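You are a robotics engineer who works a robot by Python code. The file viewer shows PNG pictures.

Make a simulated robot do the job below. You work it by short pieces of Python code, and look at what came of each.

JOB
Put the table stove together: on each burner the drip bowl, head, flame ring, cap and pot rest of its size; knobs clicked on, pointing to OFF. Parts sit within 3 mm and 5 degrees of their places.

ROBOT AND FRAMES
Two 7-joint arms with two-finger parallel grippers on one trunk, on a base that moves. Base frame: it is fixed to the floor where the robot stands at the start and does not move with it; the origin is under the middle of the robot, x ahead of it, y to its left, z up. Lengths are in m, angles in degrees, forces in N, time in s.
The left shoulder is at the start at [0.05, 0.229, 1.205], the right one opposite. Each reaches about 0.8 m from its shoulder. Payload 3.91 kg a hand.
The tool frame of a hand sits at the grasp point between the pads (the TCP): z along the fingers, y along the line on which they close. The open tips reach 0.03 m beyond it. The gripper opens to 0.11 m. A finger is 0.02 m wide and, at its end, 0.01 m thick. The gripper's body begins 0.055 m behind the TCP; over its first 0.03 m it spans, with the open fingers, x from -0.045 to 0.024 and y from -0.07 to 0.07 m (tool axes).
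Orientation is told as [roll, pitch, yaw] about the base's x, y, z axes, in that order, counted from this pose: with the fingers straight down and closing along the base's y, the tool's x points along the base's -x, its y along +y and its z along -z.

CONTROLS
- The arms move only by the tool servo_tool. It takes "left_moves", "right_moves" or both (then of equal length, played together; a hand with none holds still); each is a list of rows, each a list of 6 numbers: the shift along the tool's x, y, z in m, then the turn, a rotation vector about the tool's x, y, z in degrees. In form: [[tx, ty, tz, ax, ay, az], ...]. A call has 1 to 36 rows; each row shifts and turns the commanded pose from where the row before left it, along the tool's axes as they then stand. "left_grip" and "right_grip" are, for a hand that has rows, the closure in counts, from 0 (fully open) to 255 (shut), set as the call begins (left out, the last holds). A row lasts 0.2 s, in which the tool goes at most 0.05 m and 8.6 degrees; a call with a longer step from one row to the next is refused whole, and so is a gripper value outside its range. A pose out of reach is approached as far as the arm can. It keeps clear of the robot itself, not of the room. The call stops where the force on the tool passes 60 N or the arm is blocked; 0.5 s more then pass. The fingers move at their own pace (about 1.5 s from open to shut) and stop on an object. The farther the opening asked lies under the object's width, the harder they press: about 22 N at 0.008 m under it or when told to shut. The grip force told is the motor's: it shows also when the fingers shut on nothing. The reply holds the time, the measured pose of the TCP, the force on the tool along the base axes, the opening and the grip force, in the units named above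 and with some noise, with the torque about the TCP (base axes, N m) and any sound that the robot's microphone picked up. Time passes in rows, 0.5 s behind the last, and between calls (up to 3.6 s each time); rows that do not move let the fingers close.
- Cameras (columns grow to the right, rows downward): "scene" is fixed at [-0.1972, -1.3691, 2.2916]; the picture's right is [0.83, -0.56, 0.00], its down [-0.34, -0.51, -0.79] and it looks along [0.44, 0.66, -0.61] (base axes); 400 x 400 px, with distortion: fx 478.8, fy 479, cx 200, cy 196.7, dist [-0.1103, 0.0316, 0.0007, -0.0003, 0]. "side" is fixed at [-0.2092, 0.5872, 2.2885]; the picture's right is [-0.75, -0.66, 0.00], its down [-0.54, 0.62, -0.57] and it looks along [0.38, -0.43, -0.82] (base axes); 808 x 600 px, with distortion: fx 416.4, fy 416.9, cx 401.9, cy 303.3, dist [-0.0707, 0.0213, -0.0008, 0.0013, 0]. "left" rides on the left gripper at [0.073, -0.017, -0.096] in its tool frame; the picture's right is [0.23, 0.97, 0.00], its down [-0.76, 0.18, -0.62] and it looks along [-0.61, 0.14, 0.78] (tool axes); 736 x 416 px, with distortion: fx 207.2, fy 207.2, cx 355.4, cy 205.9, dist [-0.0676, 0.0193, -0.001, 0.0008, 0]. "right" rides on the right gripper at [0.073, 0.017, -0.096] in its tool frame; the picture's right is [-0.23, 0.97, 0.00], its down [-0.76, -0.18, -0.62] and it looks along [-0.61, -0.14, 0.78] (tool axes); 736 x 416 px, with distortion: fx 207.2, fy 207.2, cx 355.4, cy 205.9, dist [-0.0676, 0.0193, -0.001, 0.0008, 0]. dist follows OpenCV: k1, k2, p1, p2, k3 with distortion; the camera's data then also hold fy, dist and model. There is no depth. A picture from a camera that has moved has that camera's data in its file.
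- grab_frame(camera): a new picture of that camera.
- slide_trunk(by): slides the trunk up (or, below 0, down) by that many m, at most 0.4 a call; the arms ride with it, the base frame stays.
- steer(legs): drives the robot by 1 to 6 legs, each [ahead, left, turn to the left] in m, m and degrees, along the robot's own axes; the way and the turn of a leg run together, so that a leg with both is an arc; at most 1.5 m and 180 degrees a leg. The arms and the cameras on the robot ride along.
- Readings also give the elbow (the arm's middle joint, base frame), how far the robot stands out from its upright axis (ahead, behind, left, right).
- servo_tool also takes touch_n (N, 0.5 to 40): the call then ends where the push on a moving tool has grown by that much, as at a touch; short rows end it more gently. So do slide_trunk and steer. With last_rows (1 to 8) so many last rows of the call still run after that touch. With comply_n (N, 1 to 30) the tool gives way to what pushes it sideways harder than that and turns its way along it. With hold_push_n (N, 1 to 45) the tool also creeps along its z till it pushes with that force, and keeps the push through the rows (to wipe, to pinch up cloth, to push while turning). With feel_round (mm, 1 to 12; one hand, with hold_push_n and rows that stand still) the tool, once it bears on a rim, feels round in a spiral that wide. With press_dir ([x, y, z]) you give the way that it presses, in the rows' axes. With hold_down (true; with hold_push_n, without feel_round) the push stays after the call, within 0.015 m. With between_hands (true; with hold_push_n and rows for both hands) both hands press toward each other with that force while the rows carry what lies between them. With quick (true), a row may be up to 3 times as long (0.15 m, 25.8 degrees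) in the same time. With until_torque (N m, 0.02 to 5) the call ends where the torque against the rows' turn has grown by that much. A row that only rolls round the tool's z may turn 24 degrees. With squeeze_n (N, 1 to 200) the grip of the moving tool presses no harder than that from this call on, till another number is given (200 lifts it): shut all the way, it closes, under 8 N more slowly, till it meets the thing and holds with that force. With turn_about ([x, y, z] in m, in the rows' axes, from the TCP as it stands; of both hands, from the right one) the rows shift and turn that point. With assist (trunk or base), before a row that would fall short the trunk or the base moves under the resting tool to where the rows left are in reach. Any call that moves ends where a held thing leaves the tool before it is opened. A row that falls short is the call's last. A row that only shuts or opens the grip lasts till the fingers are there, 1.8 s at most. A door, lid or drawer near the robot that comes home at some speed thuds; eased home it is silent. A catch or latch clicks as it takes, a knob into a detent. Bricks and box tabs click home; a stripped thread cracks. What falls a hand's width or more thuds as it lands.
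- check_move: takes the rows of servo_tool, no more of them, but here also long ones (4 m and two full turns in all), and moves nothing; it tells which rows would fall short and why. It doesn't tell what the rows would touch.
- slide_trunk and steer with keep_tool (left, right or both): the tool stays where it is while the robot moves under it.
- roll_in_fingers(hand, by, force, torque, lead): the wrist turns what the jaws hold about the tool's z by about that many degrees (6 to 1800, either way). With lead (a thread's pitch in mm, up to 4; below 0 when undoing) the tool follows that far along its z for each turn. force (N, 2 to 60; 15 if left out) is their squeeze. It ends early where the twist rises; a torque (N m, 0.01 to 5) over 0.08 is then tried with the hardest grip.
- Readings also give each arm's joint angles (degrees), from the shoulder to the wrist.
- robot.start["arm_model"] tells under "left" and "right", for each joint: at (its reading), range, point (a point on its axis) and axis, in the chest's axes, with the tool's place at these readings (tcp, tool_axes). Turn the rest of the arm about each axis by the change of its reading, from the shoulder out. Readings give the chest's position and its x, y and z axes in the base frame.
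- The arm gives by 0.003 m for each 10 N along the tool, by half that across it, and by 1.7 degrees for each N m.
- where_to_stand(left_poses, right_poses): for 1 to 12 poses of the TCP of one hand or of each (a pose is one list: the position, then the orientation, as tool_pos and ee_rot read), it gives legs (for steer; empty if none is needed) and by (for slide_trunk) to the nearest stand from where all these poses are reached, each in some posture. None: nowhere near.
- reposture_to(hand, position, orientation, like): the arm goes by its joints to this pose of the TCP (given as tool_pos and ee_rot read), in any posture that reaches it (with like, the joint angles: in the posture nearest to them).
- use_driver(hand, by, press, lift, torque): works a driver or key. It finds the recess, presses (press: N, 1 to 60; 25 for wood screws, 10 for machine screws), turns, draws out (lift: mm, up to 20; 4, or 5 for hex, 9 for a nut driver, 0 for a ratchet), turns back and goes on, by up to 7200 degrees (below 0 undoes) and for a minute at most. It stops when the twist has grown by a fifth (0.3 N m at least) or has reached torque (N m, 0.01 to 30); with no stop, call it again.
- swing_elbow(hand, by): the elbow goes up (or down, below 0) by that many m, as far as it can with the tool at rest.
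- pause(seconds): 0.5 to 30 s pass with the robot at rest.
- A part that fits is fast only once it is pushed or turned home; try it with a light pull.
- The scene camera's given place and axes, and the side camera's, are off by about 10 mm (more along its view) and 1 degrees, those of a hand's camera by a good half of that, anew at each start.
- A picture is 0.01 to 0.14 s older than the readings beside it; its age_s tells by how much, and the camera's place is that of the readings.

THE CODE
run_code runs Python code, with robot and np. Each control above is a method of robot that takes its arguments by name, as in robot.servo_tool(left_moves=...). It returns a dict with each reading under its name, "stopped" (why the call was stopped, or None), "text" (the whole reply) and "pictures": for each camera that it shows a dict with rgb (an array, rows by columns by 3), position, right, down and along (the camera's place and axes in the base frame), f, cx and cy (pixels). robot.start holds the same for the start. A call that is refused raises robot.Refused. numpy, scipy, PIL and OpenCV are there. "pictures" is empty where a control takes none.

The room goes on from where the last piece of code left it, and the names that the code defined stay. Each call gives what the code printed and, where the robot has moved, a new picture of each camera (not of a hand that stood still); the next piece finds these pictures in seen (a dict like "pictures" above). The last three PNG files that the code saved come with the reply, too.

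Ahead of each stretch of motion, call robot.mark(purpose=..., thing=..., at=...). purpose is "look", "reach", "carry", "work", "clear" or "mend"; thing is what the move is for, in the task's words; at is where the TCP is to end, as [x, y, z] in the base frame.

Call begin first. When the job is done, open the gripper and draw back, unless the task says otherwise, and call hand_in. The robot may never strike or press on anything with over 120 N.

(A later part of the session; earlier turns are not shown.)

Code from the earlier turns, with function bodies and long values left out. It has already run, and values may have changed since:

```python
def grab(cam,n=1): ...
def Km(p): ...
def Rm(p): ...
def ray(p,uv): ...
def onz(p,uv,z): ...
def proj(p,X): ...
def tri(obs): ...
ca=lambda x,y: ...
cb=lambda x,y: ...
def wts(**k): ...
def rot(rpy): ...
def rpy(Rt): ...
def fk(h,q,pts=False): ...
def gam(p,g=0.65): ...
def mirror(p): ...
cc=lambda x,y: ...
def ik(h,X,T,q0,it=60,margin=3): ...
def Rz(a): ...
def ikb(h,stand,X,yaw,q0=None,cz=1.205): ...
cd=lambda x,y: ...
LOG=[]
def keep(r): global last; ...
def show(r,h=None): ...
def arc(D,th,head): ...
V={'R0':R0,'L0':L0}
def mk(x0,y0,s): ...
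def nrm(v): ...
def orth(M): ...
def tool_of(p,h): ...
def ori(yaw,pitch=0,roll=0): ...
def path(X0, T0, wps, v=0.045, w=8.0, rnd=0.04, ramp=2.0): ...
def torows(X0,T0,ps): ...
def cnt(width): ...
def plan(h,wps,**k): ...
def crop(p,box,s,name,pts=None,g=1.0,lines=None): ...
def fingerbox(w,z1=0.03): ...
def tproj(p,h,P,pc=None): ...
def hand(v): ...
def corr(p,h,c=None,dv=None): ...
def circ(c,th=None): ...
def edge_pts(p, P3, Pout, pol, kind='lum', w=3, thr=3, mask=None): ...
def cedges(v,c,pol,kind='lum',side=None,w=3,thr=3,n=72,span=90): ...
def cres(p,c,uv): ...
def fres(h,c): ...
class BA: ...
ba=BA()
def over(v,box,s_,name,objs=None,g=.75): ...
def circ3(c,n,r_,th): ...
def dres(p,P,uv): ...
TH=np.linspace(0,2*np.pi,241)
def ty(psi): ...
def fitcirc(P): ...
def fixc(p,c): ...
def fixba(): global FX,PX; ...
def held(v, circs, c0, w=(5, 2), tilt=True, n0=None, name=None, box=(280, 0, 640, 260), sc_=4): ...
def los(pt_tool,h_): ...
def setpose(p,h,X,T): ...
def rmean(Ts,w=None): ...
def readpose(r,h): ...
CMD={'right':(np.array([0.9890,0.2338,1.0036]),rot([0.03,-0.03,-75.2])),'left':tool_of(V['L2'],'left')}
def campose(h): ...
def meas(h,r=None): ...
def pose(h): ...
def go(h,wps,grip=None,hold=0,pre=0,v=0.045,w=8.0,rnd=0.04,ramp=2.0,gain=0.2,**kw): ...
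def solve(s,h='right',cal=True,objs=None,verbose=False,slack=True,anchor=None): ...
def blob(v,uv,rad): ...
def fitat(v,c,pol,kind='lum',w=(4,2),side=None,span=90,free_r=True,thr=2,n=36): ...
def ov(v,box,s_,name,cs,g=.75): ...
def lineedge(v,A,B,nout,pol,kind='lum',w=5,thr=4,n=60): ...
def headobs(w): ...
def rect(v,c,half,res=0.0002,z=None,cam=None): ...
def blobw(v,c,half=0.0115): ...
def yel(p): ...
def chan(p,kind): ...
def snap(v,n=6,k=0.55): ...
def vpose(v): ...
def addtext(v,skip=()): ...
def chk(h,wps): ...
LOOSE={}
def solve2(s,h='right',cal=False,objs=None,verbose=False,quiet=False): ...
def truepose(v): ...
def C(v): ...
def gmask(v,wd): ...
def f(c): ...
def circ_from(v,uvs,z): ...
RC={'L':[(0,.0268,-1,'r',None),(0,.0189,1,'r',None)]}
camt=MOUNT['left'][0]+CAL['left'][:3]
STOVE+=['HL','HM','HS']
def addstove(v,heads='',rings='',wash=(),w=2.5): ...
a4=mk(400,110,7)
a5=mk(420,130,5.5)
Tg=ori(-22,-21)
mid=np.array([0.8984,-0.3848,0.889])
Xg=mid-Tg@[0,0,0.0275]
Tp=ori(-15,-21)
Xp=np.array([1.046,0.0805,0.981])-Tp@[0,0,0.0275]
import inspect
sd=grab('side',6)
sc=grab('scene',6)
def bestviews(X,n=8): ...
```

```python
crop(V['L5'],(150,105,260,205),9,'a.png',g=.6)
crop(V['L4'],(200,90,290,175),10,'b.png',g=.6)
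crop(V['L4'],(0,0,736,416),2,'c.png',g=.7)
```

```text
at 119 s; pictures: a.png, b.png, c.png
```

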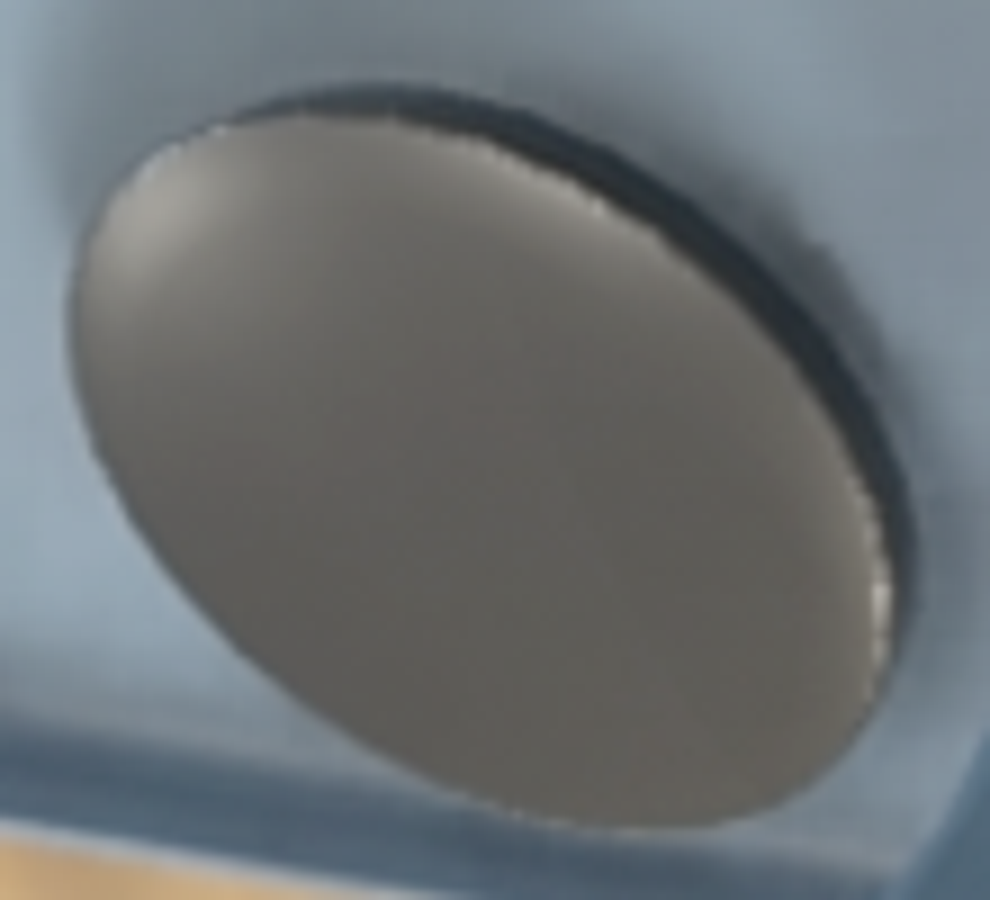

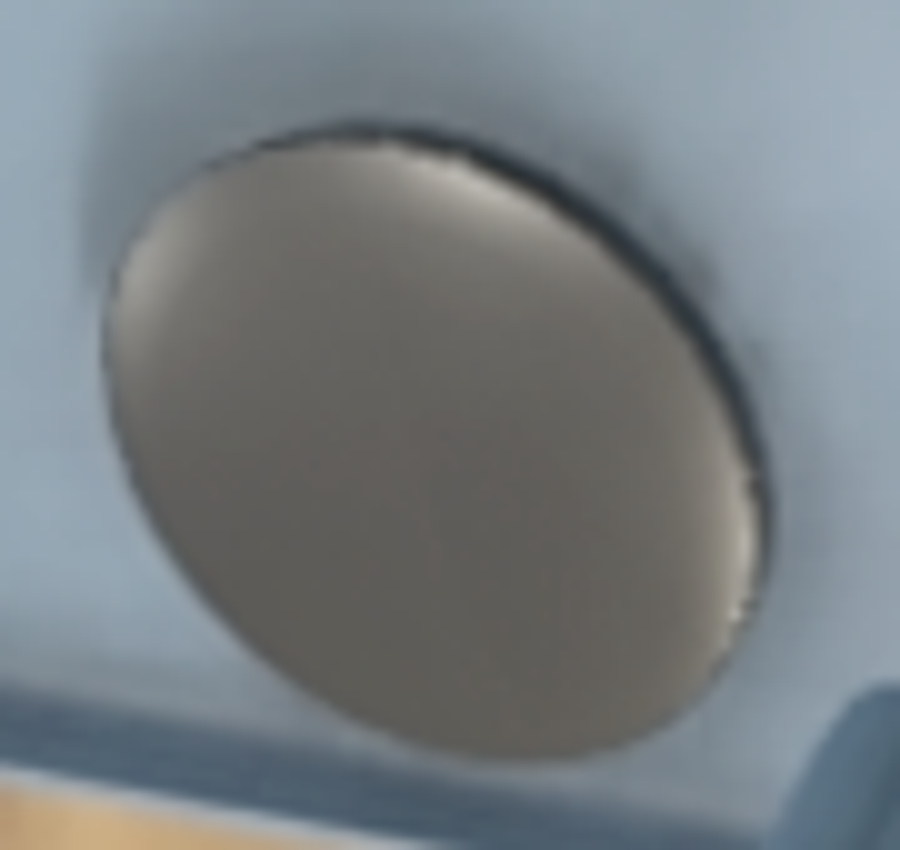

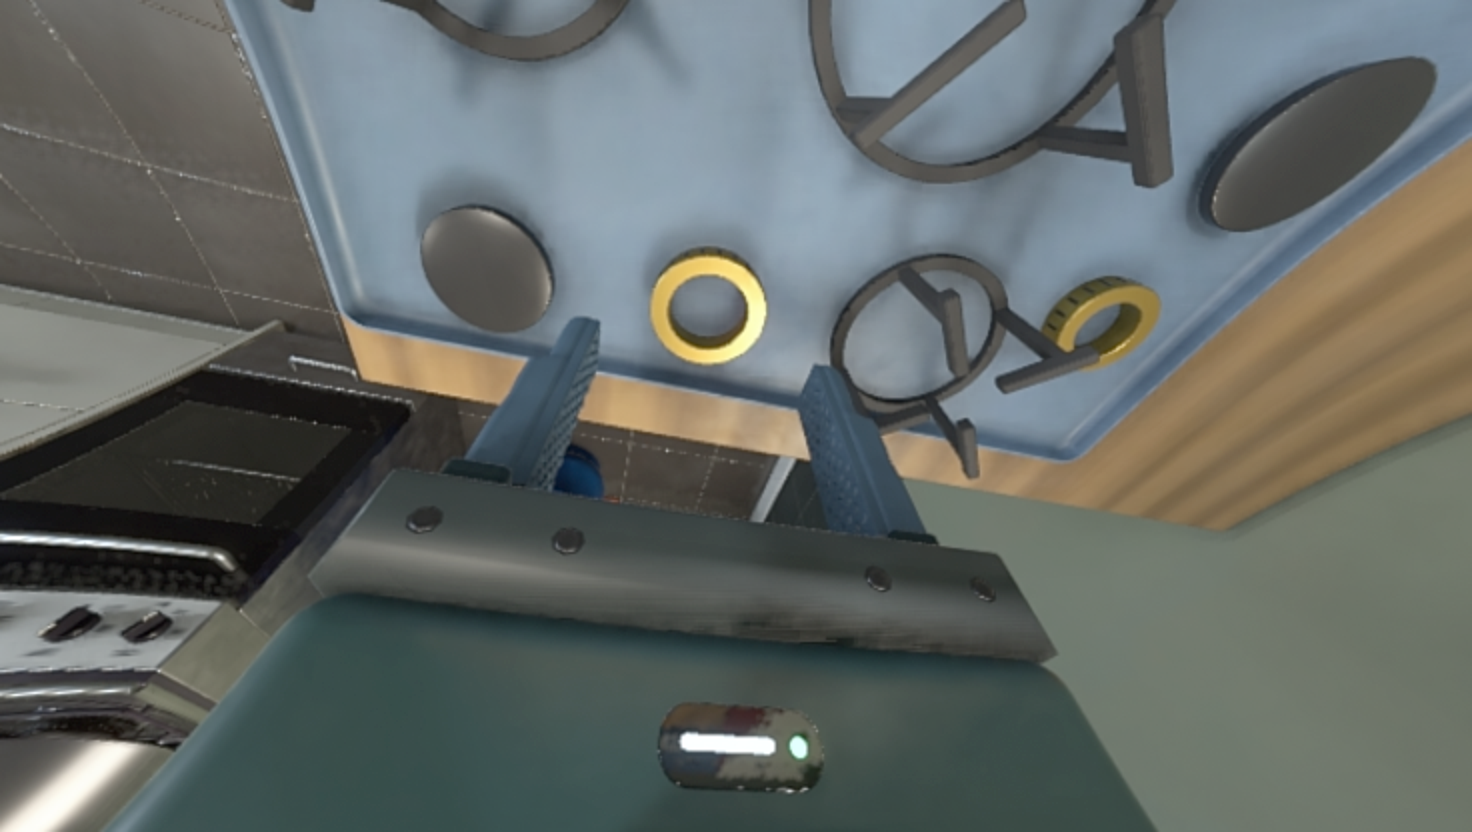

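```python
m5=mk(150,105,9);m4=mk(200,90,10)
u5=[m5(*p) for p in [(78,300),(100,440),(250,650),(480,805),(680,828),(830,760),(890,600),(800,390),(600,205),(400,118),(230,130),(120,200)]]
u4=[m4(*p) for p in [(108,340),(150,520),(330,715),(520,762),(690,690),(757,520),(680,310),(520,190),(360,140),(180,200)]]
for z in (0.885,0.888,0.891,0.894,0.897):
    print(z,np.round(circ_from('L5',u5,z),4),np.round(circ_from('L4',u4,z),4))
b5=[m5(*p) for p in [(300,95),(400,85),(520,110),(650,185),(790,320),(890,470),(917,560)]]
c=circ_from('L5',u5,0.891)
for z in (0.881,0.883,0.885,0.887,0.889):
    P=onz(C('L5'),b5,z);print(z,(np.linalg.norm(P[:,:2]-c[:2],axis=1)-c[3]).round(4))
print(truepose('L5')[0],truepose('L4')[0])
```

```text
0.885 [ 0.5997 -0.432   0.885   0.0302] [ 0.6018 -0.4301  0.885   0.0298]
0.888 [ 0.6017 -0.4301  0.888   0.0295] [ 0.6032 -0.4287  0.888   0.0294]
0.891 [ 0.6038 -0.4281  0.891   0.0288] [ 0.6046 -0.4273  0.891   0.0289]
0.894 [ 0.6059 -0.4262  0.894   0.0281] [ 0.606  -0.426   0.894   0.0284]
0.897 [ 0.6079 -0.4242  0.897   0.0275] [ 0.6074 -0.4246  0.897   0.0279]
0.881 [ 0.0003 -0.0005 -0.0013 -0.003  -0.0043 -0.0029 -0.0016]
0.883 [ 0.0003  0.     -0.0005 -0.0018 -0.0029 -0.0018 -0.0008]
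0.885 [ 0.0004  0.0006  0.0005 -0.0006 -0.0016 -0.0007  0.    ]
0.887 [ 0.0007  0.0012  0.0014  0.0007 -0.0002  0.0005  0.0009]
0.889 [0.001  0.0019 0.0025 0.002  0.0012 0.0017 0.0018]
[ 0.70505282 -0.42439012  0.91672494] [ 0.70522957 -0.41947649  0.97538778]
at 119 s; pictures: none, as the robot has not moved
```

```python
h='left'
T=ori(-90)
wps=[([0.615,-0.41,1.04],T),([0.605,-0.427,0.965],T)]
print(chk(h,wps))
robot.mark(purpose='reach',thing='large cap',at=[0.605,-0.427,0.9165])
go(h,wps,grip=cnt(0.075))
snap('L11',8)
crop(V['L11'],(0,0,736,416),2,'a.png',g=.7)
```

```text
every row is in reach
t123.9 21rows cmd [ 0.605  -0.4268  0.965 ] [ -0.   -0.  -90.1] meas-cmd [ 0.2  1.  -0.2] [-0.1  0.2 -0.3] F [-0.8, -0.4, 0.6] M [0.05, -0.04, 0.03] w 0.0749 gf 0.0 
    q [89.4, 21.8, -98.9, 59.5, 94.4, -81.8, 15.1] chest [0.2325, 0.0637, 1.2011]
at 124 s; pictures: scene, left, side, a.png
```

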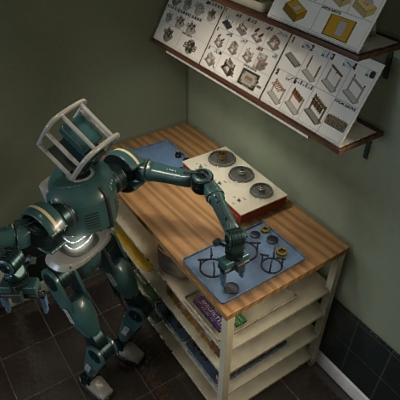

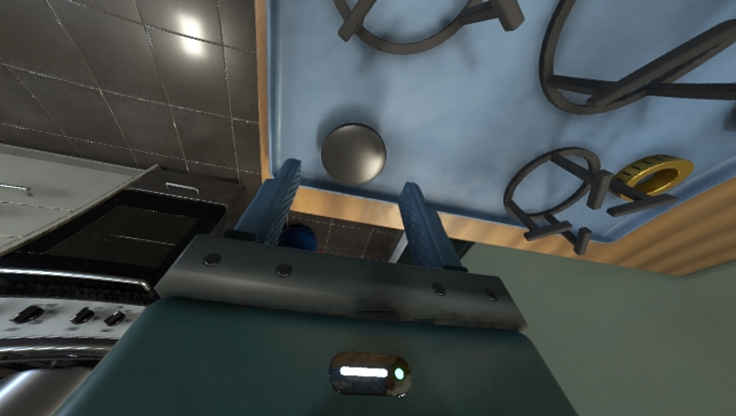

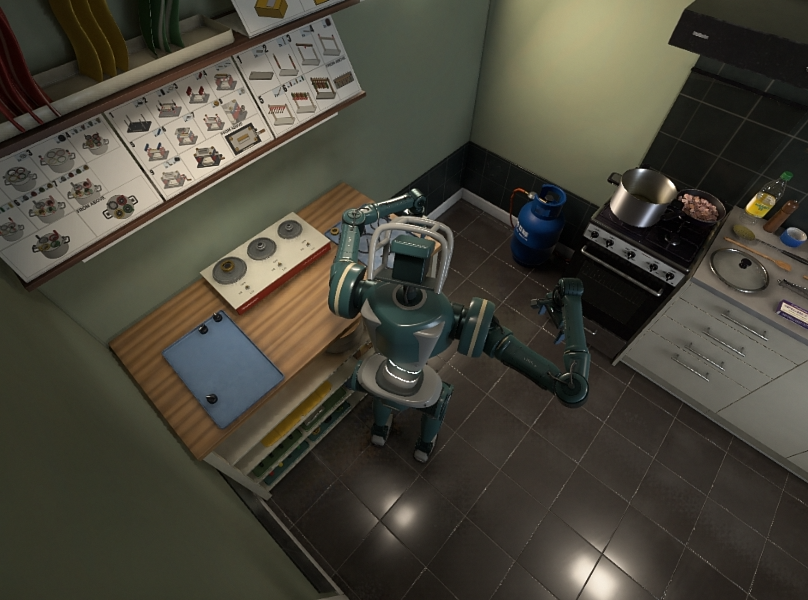

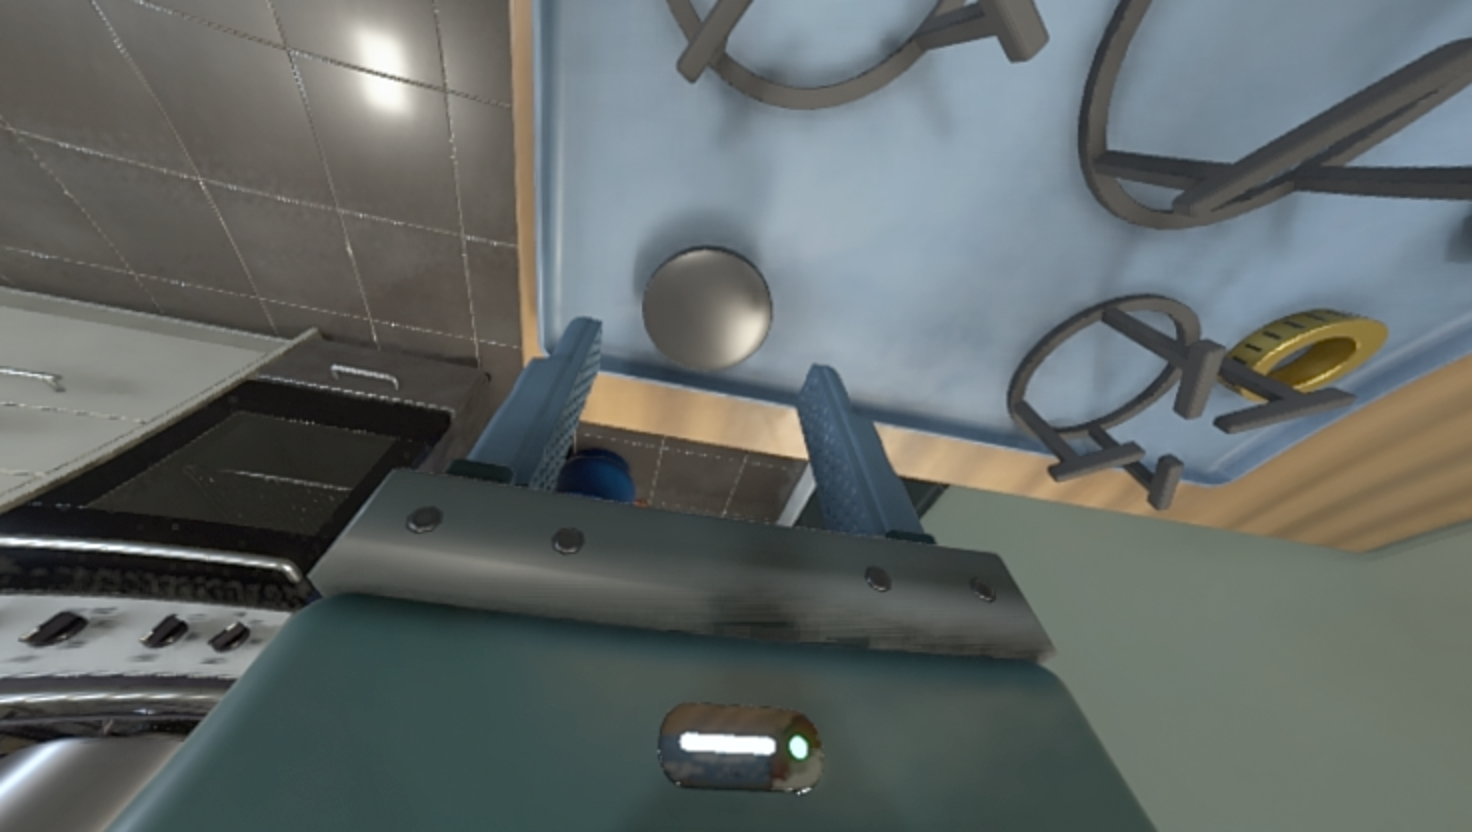

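```python
for z in (0.889,0.891,0.893,0.895):
    c,uv=fitat('L11',[0.605,-0.427,z,0.0287],1,'lum',w=(5,2),side='far',span=120,thr=3,n=60)
ov('L11',(310,110,400,200),10,'a.png',[(c,uv)],g=.6)
```

```text
circle [ 0.6059 -0.4285  0.889   0.0298] 28 med res 0.25
circle [ 0.6057 -0.4276  0.891   0.0294] 28 med res 0.25
circle [ 0.6055 -0.4267  0.893   0.0291] 28 med res 0.25
circle [ 0.6054 -0.4258  0.895   0.0287] 28 med res 0.25
at 124 s; pictures: a.png
```

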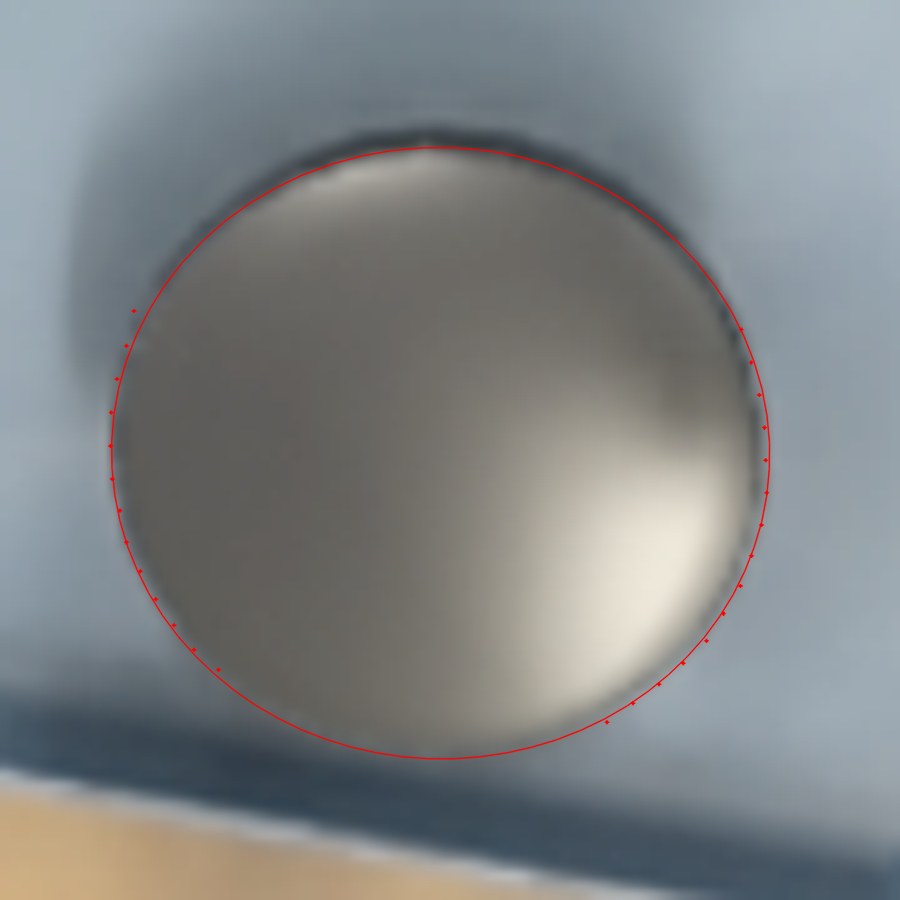

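```python
go(h,[([0.6055,-0.4270,0.9165],T)],v=0.025,ramp=1.5)
snap('L12',8)
c,uv=fitat('L12',[0.6055,-0.427,0.893,0.0287],1,'lum',w=(5,2),side='far',span=120,thr=3,n=60)
ov('L12',(260,90,460,250),5,'a.png',[(c,uv)],g=.6)
```

```text
t125.1 4rows cmd [ 0.6054 -0.4269  0.9165] [ -0.1  -0.  -90.1] meas-cmd [-0.7  0.3 -0.1] [-0.1  0.3 -0.3] F [0.6, -0.6, 0.9] M [0.02, 0.03, 0.01] w 0.0749 gf 0.1 
    q [84.7, 20.2, -100.6, 56.4, 92.9, -76.7, 14.0] chest [0.2353, 0.0636, 1.2061]
circle [ 0.6053 -0.4265  0.893   0.0289] 29 med res 0.15
at 125 s; pictures: scene, left, side, a.png
```

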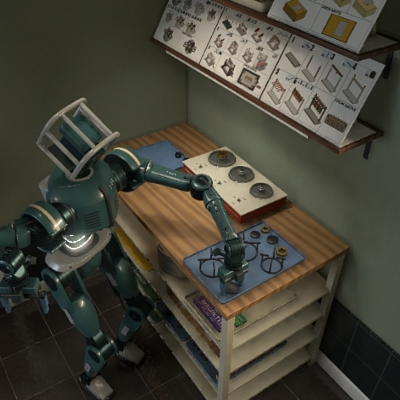

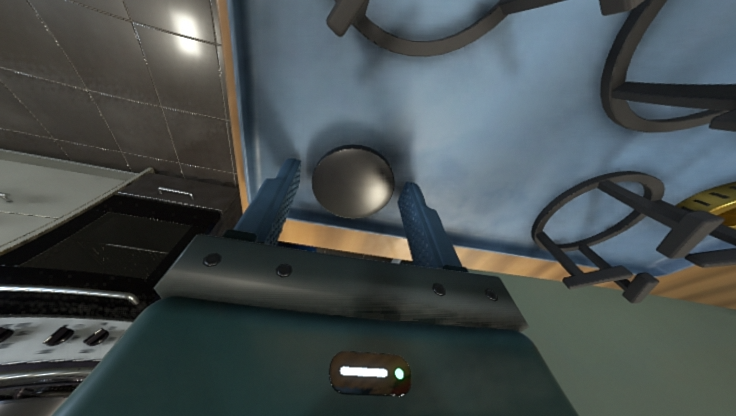

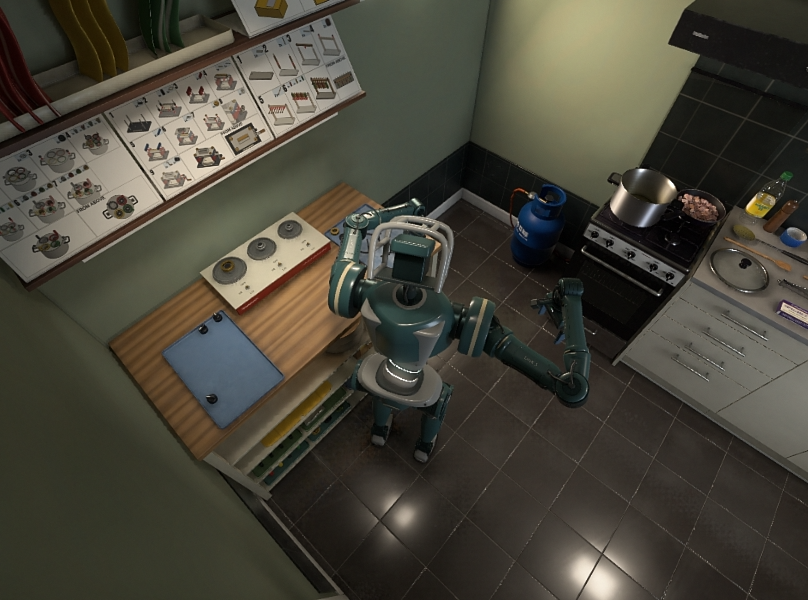

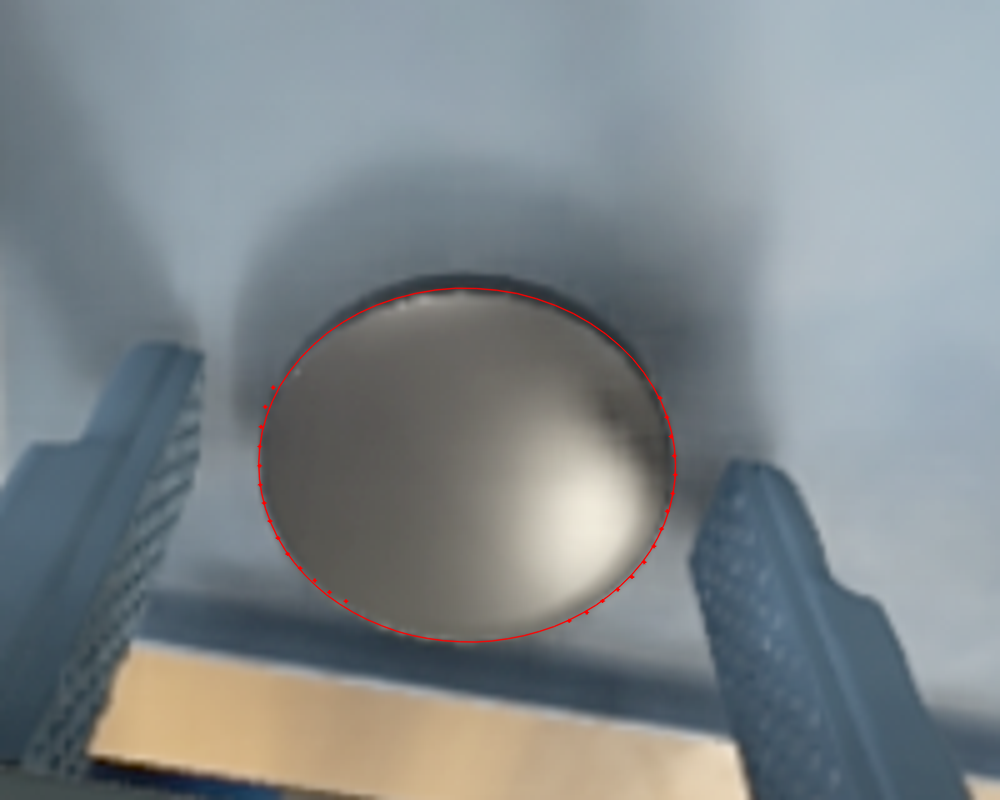

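```python
go(h,[],grip=255,hold=1)
snap('L13',8)
c,uv=fitat('L13',[0.6055,-0.427,0.893,0.0287],1,'lum',w=(4,2),side='far',span=120,thr=3,n=60)
ov('L13',(280,110,430,240),7,'a.png',[(c,uv)],g=.6)
print(vpose('L13')[0])
```

```text
t126.1 1rows cmd [ 0.6054 -0.4269  0.9165] [ -0.1  -0.  -90.1] meas-cmd [-0.6  0.2 -0.1] [-0.1  0.2 -0.2] F [0.3, -0.9, 0.9] M [-0.01, 0.01, 0.02] w 0.0564 gf 22.0 
    q [84.7, 20.2, -100.6, 56.4, 92.9, -76.7, 13.9] chest [0.2353, 0.0636, 1.2061]
circle [ 0.6054 -0.4227  0.893   0.0314] 10 med res 0.18
[ 0.60506273 -0.42681544  0.91641513]
at 126 s; pictures: scene, left, side, a.png
```

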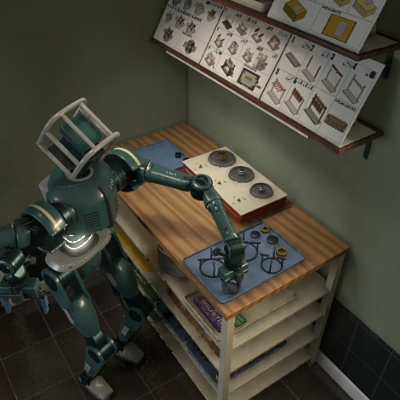

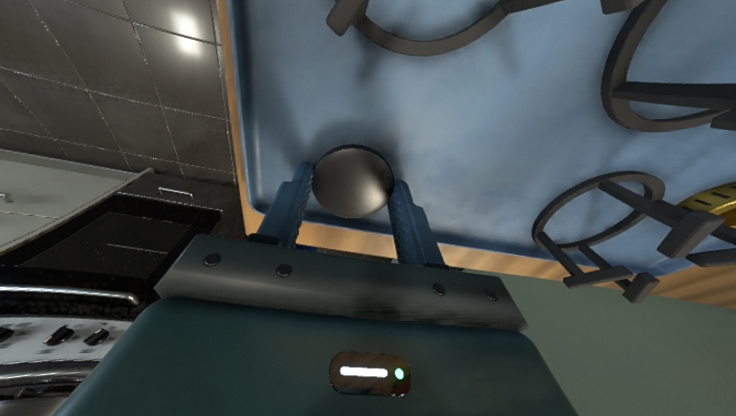

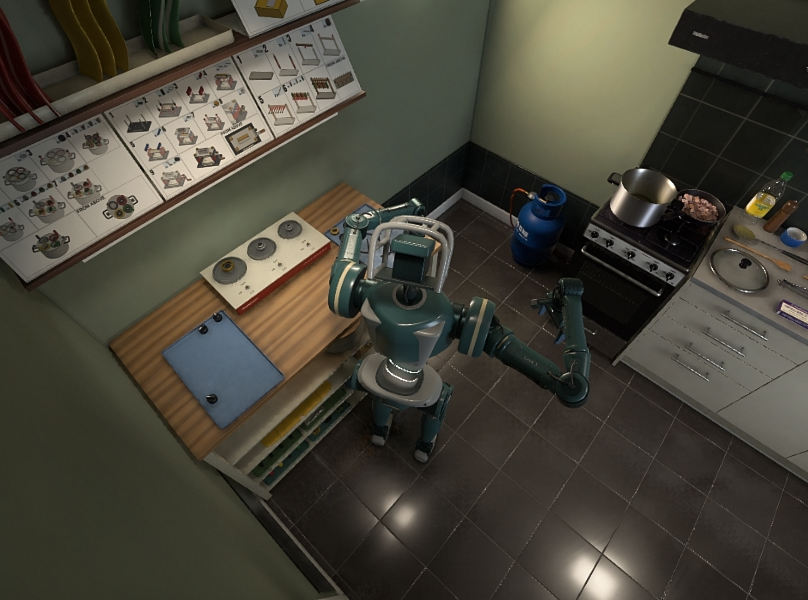

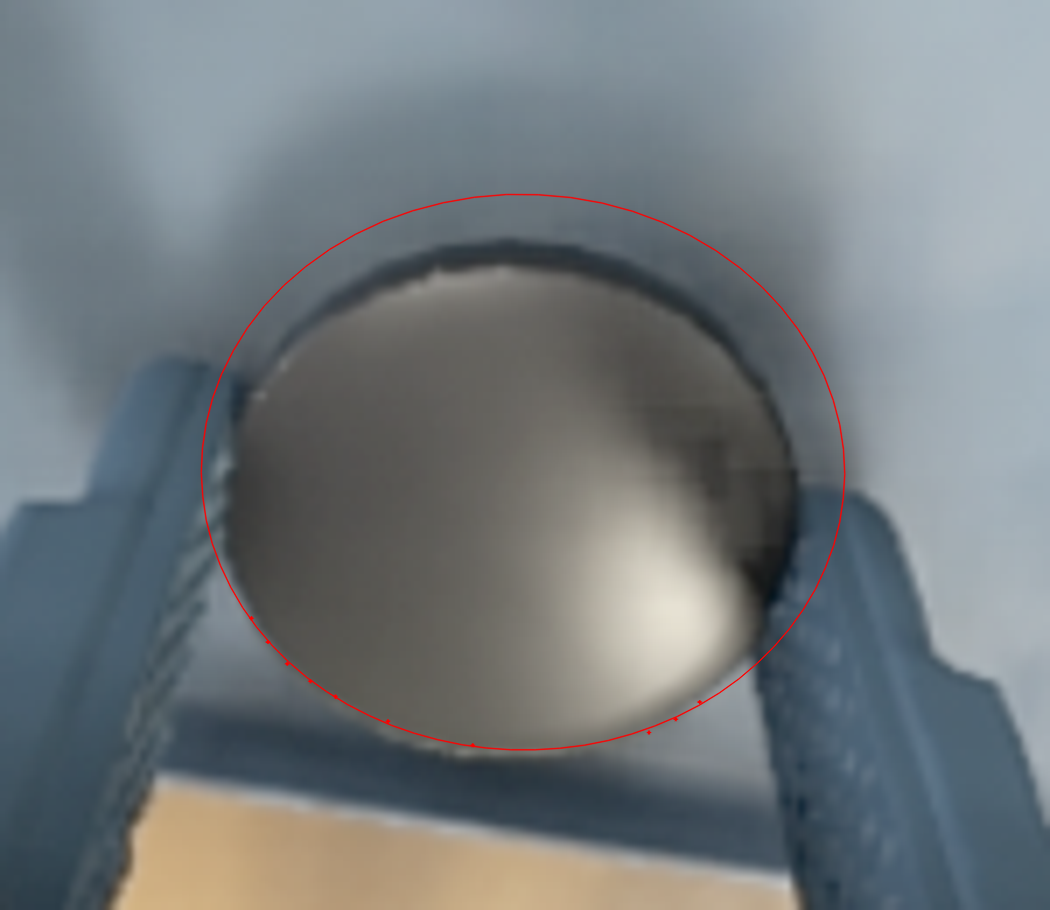

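```python
for rr in (0.0283,0.0286,0.0289):
    ct,nt=held('L13',[(0,rr,-1,'r',None)],[0,0,0.0235],tilt=False,w=(3,2),name='a.png',box=(280,110,430,240),sc_=7)
ct12,_=held('L12',[(0,0.0286,-1,'r',None)],[0,0,0.0235],tilt=False,w=(3,2),name='b.png',box=(280,110,430,240),sc_=7)
ct11,_=held('L11',[(0,0.0286,-1,'r',None)],[0,0,0.072],tilt=False,w=(3,2))
ct5,_=held('L5',[(0,0.0286,-1,'r',None)],vpose('L5')[1].T@(np.array([0.6052,-0.4268,0.893])-vpose('L5')[0]),tilt=False,w=(3,2))
print(camt)
```

```text
held centre(tool) [ 0.0012 -0.0006  0.0214] tilt deg(tool x,y) [-0.09 -0.17] med res 0.18 world [ 0.6044 -0.4257  0.895 ]
held centre(tool) [ 0.0004 -0.0004  0.0227] tilt deg(tool x,y) [-0.09 -0.17] med res 0.18 world [ 0.6046 -0.4265  0.8937]
held centre(tool) [-0.0005 -0.0002  0.024 ] tilt deg(tool x,y) [-0.09 -0.17] med res 0.18 world [ 0.6047 -0.4273  0.8925]
held centre(tool) [-0.0001 -0.0003  0.023 ] tilt deg(tool x,y) [-0.09 -0.17] med res 0.26 world [ 0.6047 -0.4269  0.8934]
held centre(tool) [-0.0021  0.0004  0.0776] tilt deg(tool x,y) [-0.05 -0.14] med res 0.14 world [ 0.6053 -0.4285  0.8872]
held centre(tool) [-0.0015 -0.0986  0.0215] tilt deg(tool x,y) [ 0.1 -0.1] med res 0.13 world [ 0.6068 -0.426   0.8955]
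[ 0.07782741 -0.01592696 -0.09802872]
at 126 s; pictures: a.png, b.png
```

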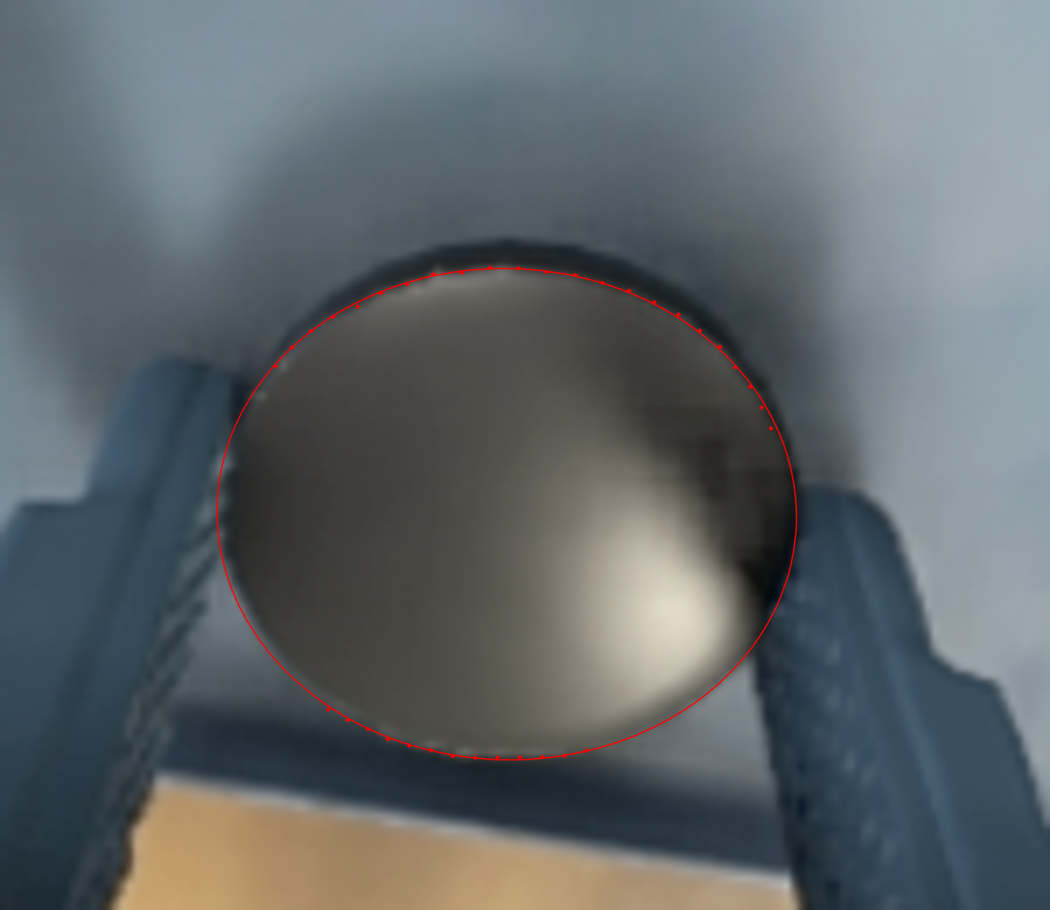

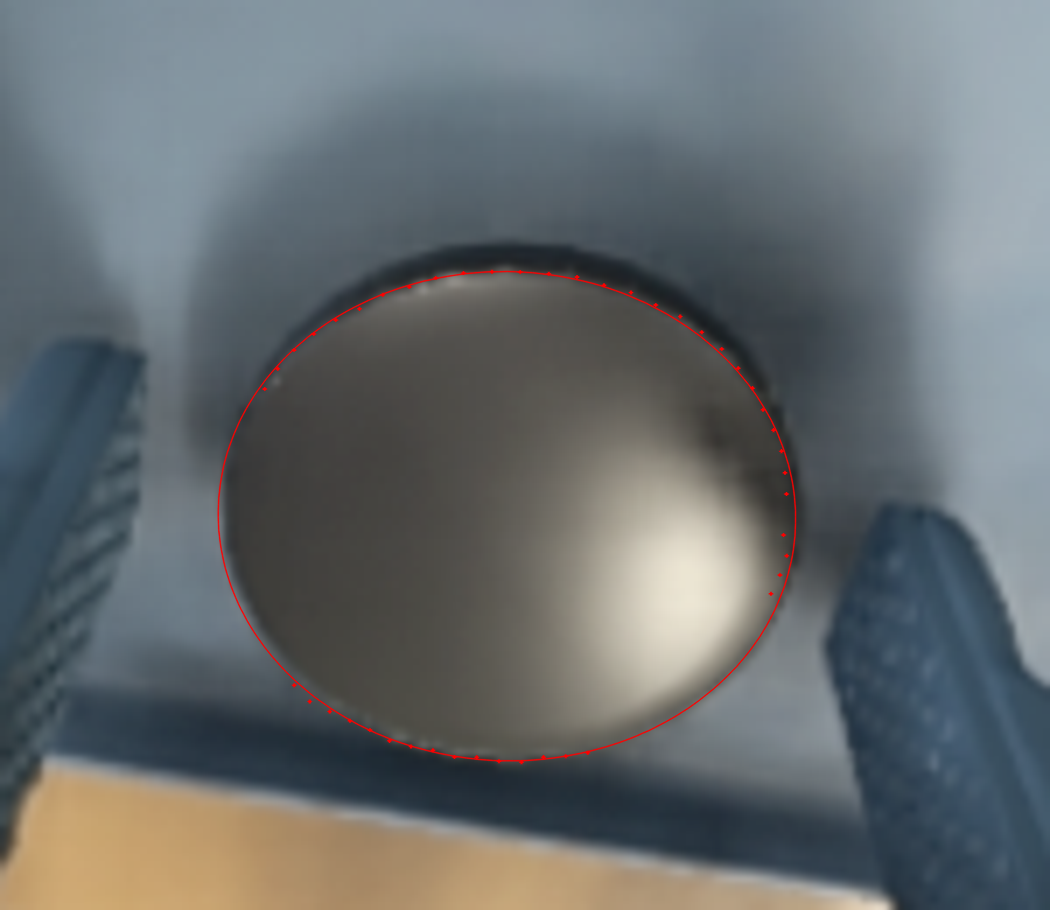

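```python
v='L10';LOOSE[v]=[0.002,0.005];addstove(v,heads='LM',rings='LM',wash=[2]);ba.solve(objs=STOVE,verbose=[v],quiet=True)
print(truepose(v)[0],vpose(v)[0],ba.DD[v])
ct,nt=held(v,RC['L'],vpose(v)[1].T@(np.array([1.0512,0.2462,0.9867])-vpose(v)[0]),tilt=False)
Xt,Tt=truepose(v);print('ring',Xt+Tt@ct,ba.c('HL','dark'))
print([ (l['time_s'],l['left_tool_pos'],l['left_force']) for l in LOG[-9:]])
```

```text
[('OFF2', [-0.6, 0.2])]
   L10 HL dark 30 mean 0.01 rms 0.13
   L10 HM dark 30 mean -0.12 rms 0.22
   L10 bL ring 40 mean -0.05 rms 0.41
   L10 bM ring 33 mean 0.02 rms 0.14
   L10 k2 wash 18 mean 0.03 rms 0.11
   L10 OFF2 [-0.2 -0. ]
L10 offset [ 0.6 -0.9 -1.4] [-0.   -0.08 -0.3 ]
[1.04813503 0.24388558 1.05806195] [1.0475691  0.2447976  1.05944993] [ 5.65930675e-04 -9.12020993e-04 -1.38797933e-03 -8.16509859e-05
 -1.32764601e-03 -5.17467891e-03]
held centre(tool) [-0.0029  0.0022  0.0745] tilt deg(tool x,y) [ 0.03 -0.1 ] med res 0.25 world [1.0511 0.2455 0.985 ]
ring [1.05175902 0.24456246 0.98357268] [1.05104822 0.24625222 0.97921157 0.01372749]
[(108.4, [0.7043, -0.4185, 0.976], [0.2, 0.9, 0.7]), (109.5, [0.7042, -0.425, 0.9172], [-0.1, 0.2, 0.5]), (110.7, [0.7045, -0.4247, 0.9171], [0.1, 0.1, 0.1]), (115.7, [1.0454, 0.2478, 1.0232], [0.5, -0.2, -1.0]), (117.7, [1.0532, 0.2446, 1.01], [0.6, 0.9, -0.9]), (119.4, [1.0479, 0.2445, 1.0591], [0.3, -0.1, -0.4]), (123.9, [0.6049, -0.4256, 0.9655], [-0.8, -0.4, 0.6]), (125.1, [0.6035, -0.4269, 0.9169], [0.6, -0.6, 0.9]), (126.1, [0.6035, -0.4269, 0.9168], [0.3, -0.9, 0.9])]
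at 126 s; pictures: none, as the robot has not moved
```

```python
c,uv=fitat('L10',[1.0512,0.2462,0.9867,0.0267],-1,'r',w=(4,2),side='far',span=100,thr=3,n=60)
c2,uv2=fitat('L10',[1.0512,0.2462,0.9867,0.0188],1,'r',w=(4,2),side='near',span=100,thr=3,n=60)
ov('L10',(315,115,400,200),10,'a.png',[(c,uv),(c2,uv2)])
capt=np.array([0.0002,-0.0002,0.023])
Tp=ori(-25)
Xp=np.array([1.0510,0.2460,1.029])
wps=[([0.607,-0.422,1.0],T),([0.68,-0.31,1.06],ori(-80)),([1.02,0.20,1.065],Tp),(Xp,Tp)]
print(chk(h,wps))
robot.mark(purpose='carry',thing='large cap',at=[1.051,0.246,1.015])
go(h,wps)
snap('L14',8)
crop(V['L14'],(200,0,560,260),4,'b.png',g=.75)
```

```text
circle [1.0518 0.2454 0.9867 0.0253] 22 med res 0.19
circle [1.0498 0.2459 0.9867 0.0185] 23 med res 0.08
every row is in reach
t131.0 22rows cmd [1.0511 0.2461 1.0293] [ -0.   0. -25.] meas-cmd [0.5 0.5 1.4] [-0.2  0.1 -0.1] F [0.6, -0.5, -0.5] M [0.02, -0.01, -0.01] w 0.0564 gf 21.6 
    q [104.3, 93.6, -90.8, 24.7, 77.5, -94.9, -26.6] chest [0.2336, 0.0645, 1.2008]
at 131 s; pictures: scene, left, side, a.png, b.png
```

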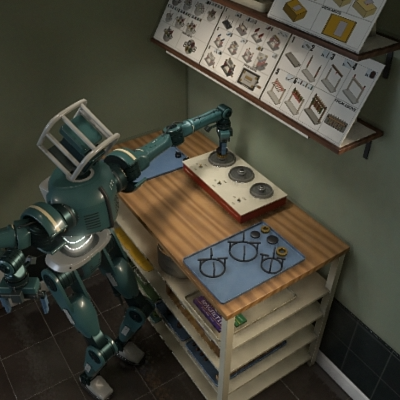

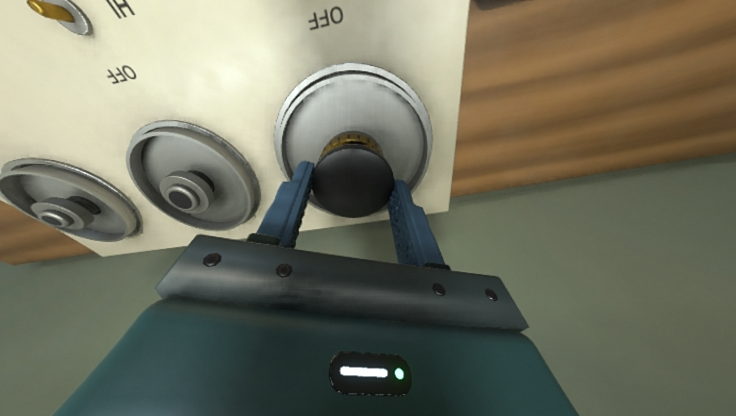

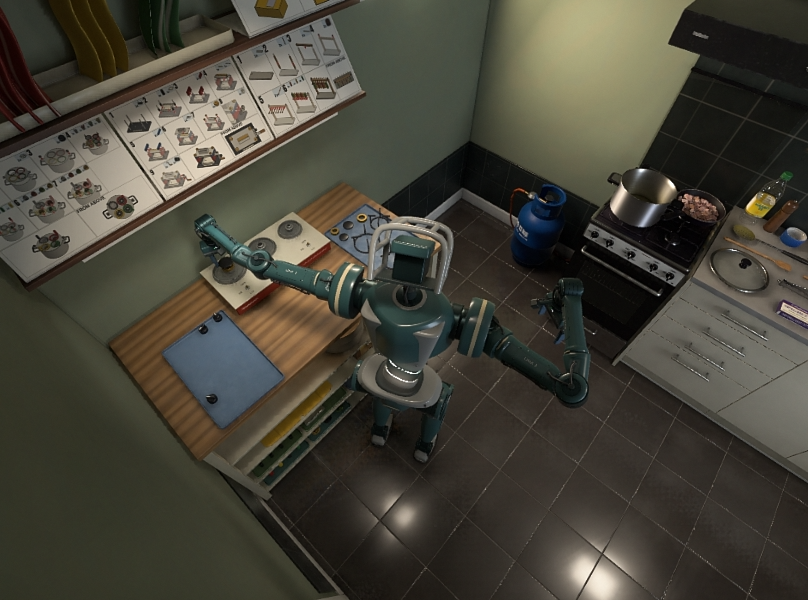

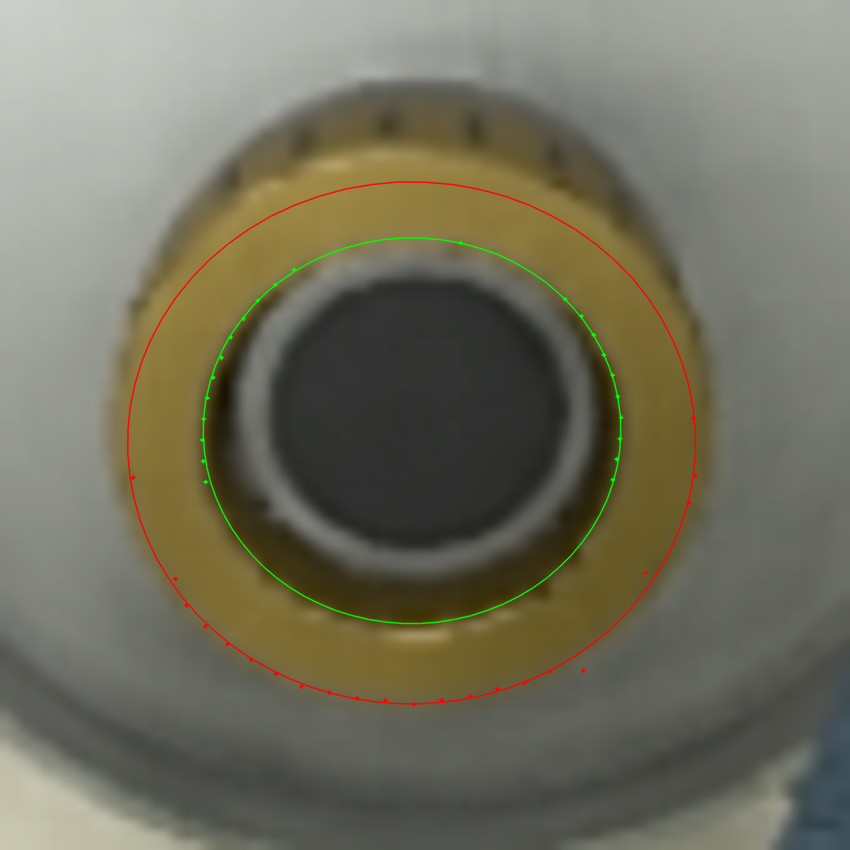

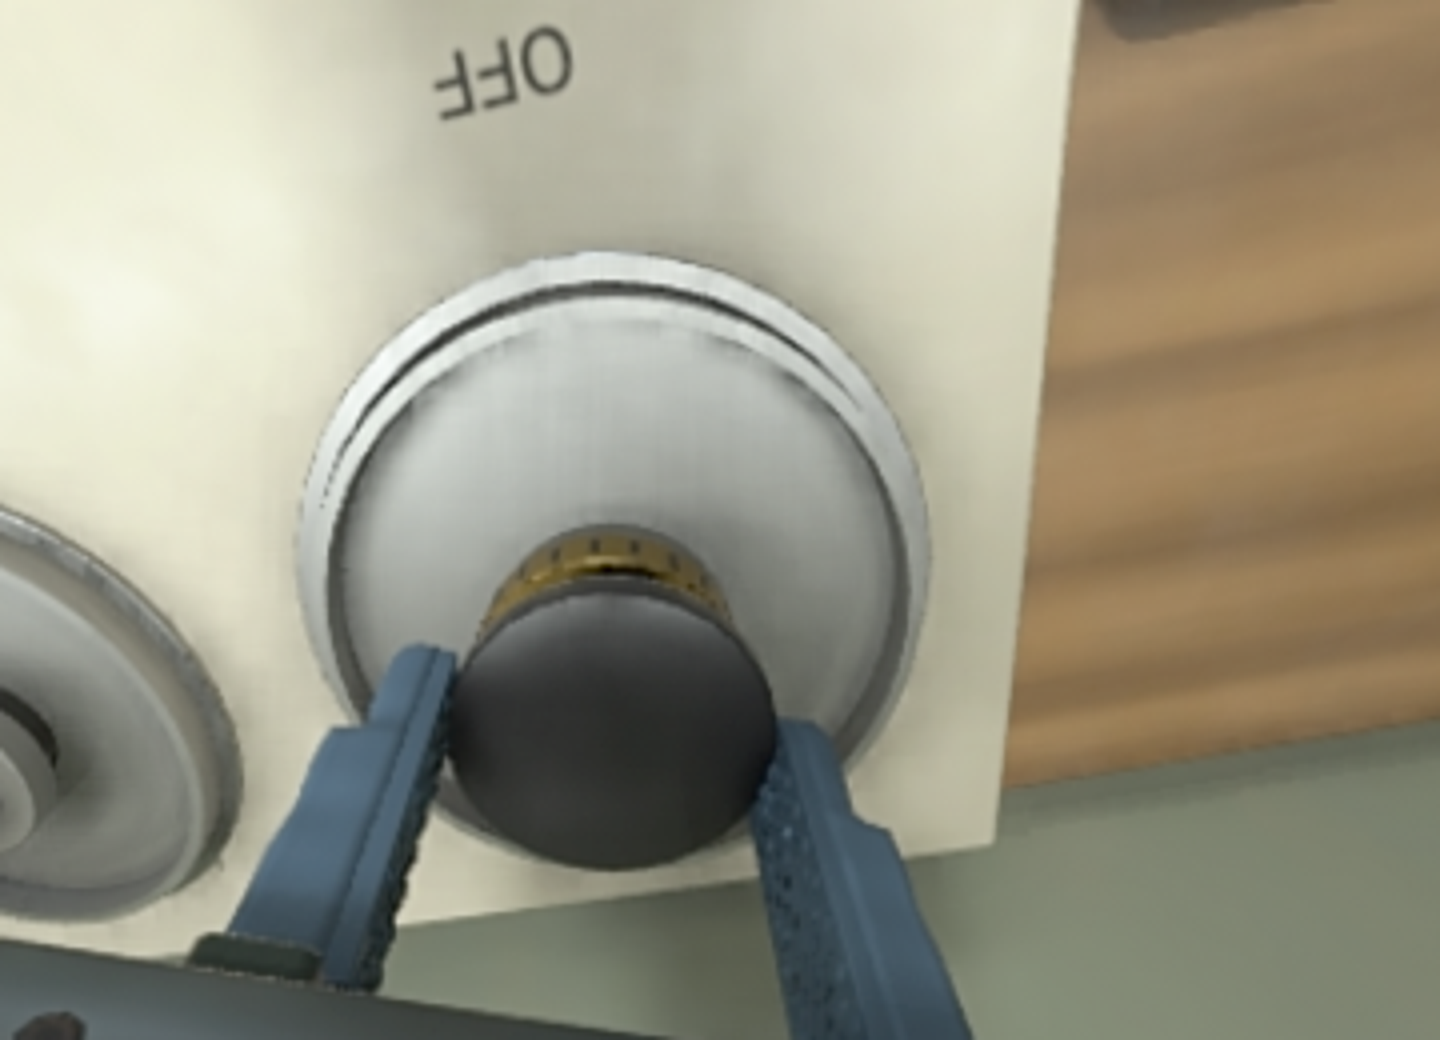

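```python
v='L14';LOOSE[v]=[0.002,0.005];addstove(v,heads='M',rings='LM',wash=[2]);ba.solve(objs=STOVE,verbose=[v],quiet=True)
Xt,Tt=truepose(v);print(Xt,rpy(Tt),'cap centre',Xt+Tt@capt, 'CMD',CMD[h][0])
p=C(v)
ls=[proj(p,circ3(Xt+Tt@capt,np.array([0,0,1.]),0.0286,TH)),proj(p,circ([1.0508,0.2457,0.9867,0.0265])),proj(p,circ([1.0508,0.2457,0.9727,0.0265]))]
crop(V[v],(300,115,410,225),9,'a.png',g=.6,lines=ls)
```

```text
[('OFF2', [1.5, 2.5])]
   L14 HM dark 30 mean -0.21 rms 0.32
   L14 bL ring 41 mean -0.20 rms 0.73
   L14 bM ring 38 mean 0.03 rms 0.13
   L14 k2 wash 8 mean 0.01 rms 0.11
   L14 OFF2 [-0.   0.1]
L14 offset [-0.7  0.6 -0.1] [-0.14  0.04 -0.26]
[1.05056744 0.24688472 1.02976683] [-2.94186210e-01 -1.84208981e-02 -2.53127360e+01] cap centre [1.05025733 0.24667953 1.0067681 ] CMD [1.0510919  0.24609847 1.02927037]
at 131 s; pictures: a.png
```

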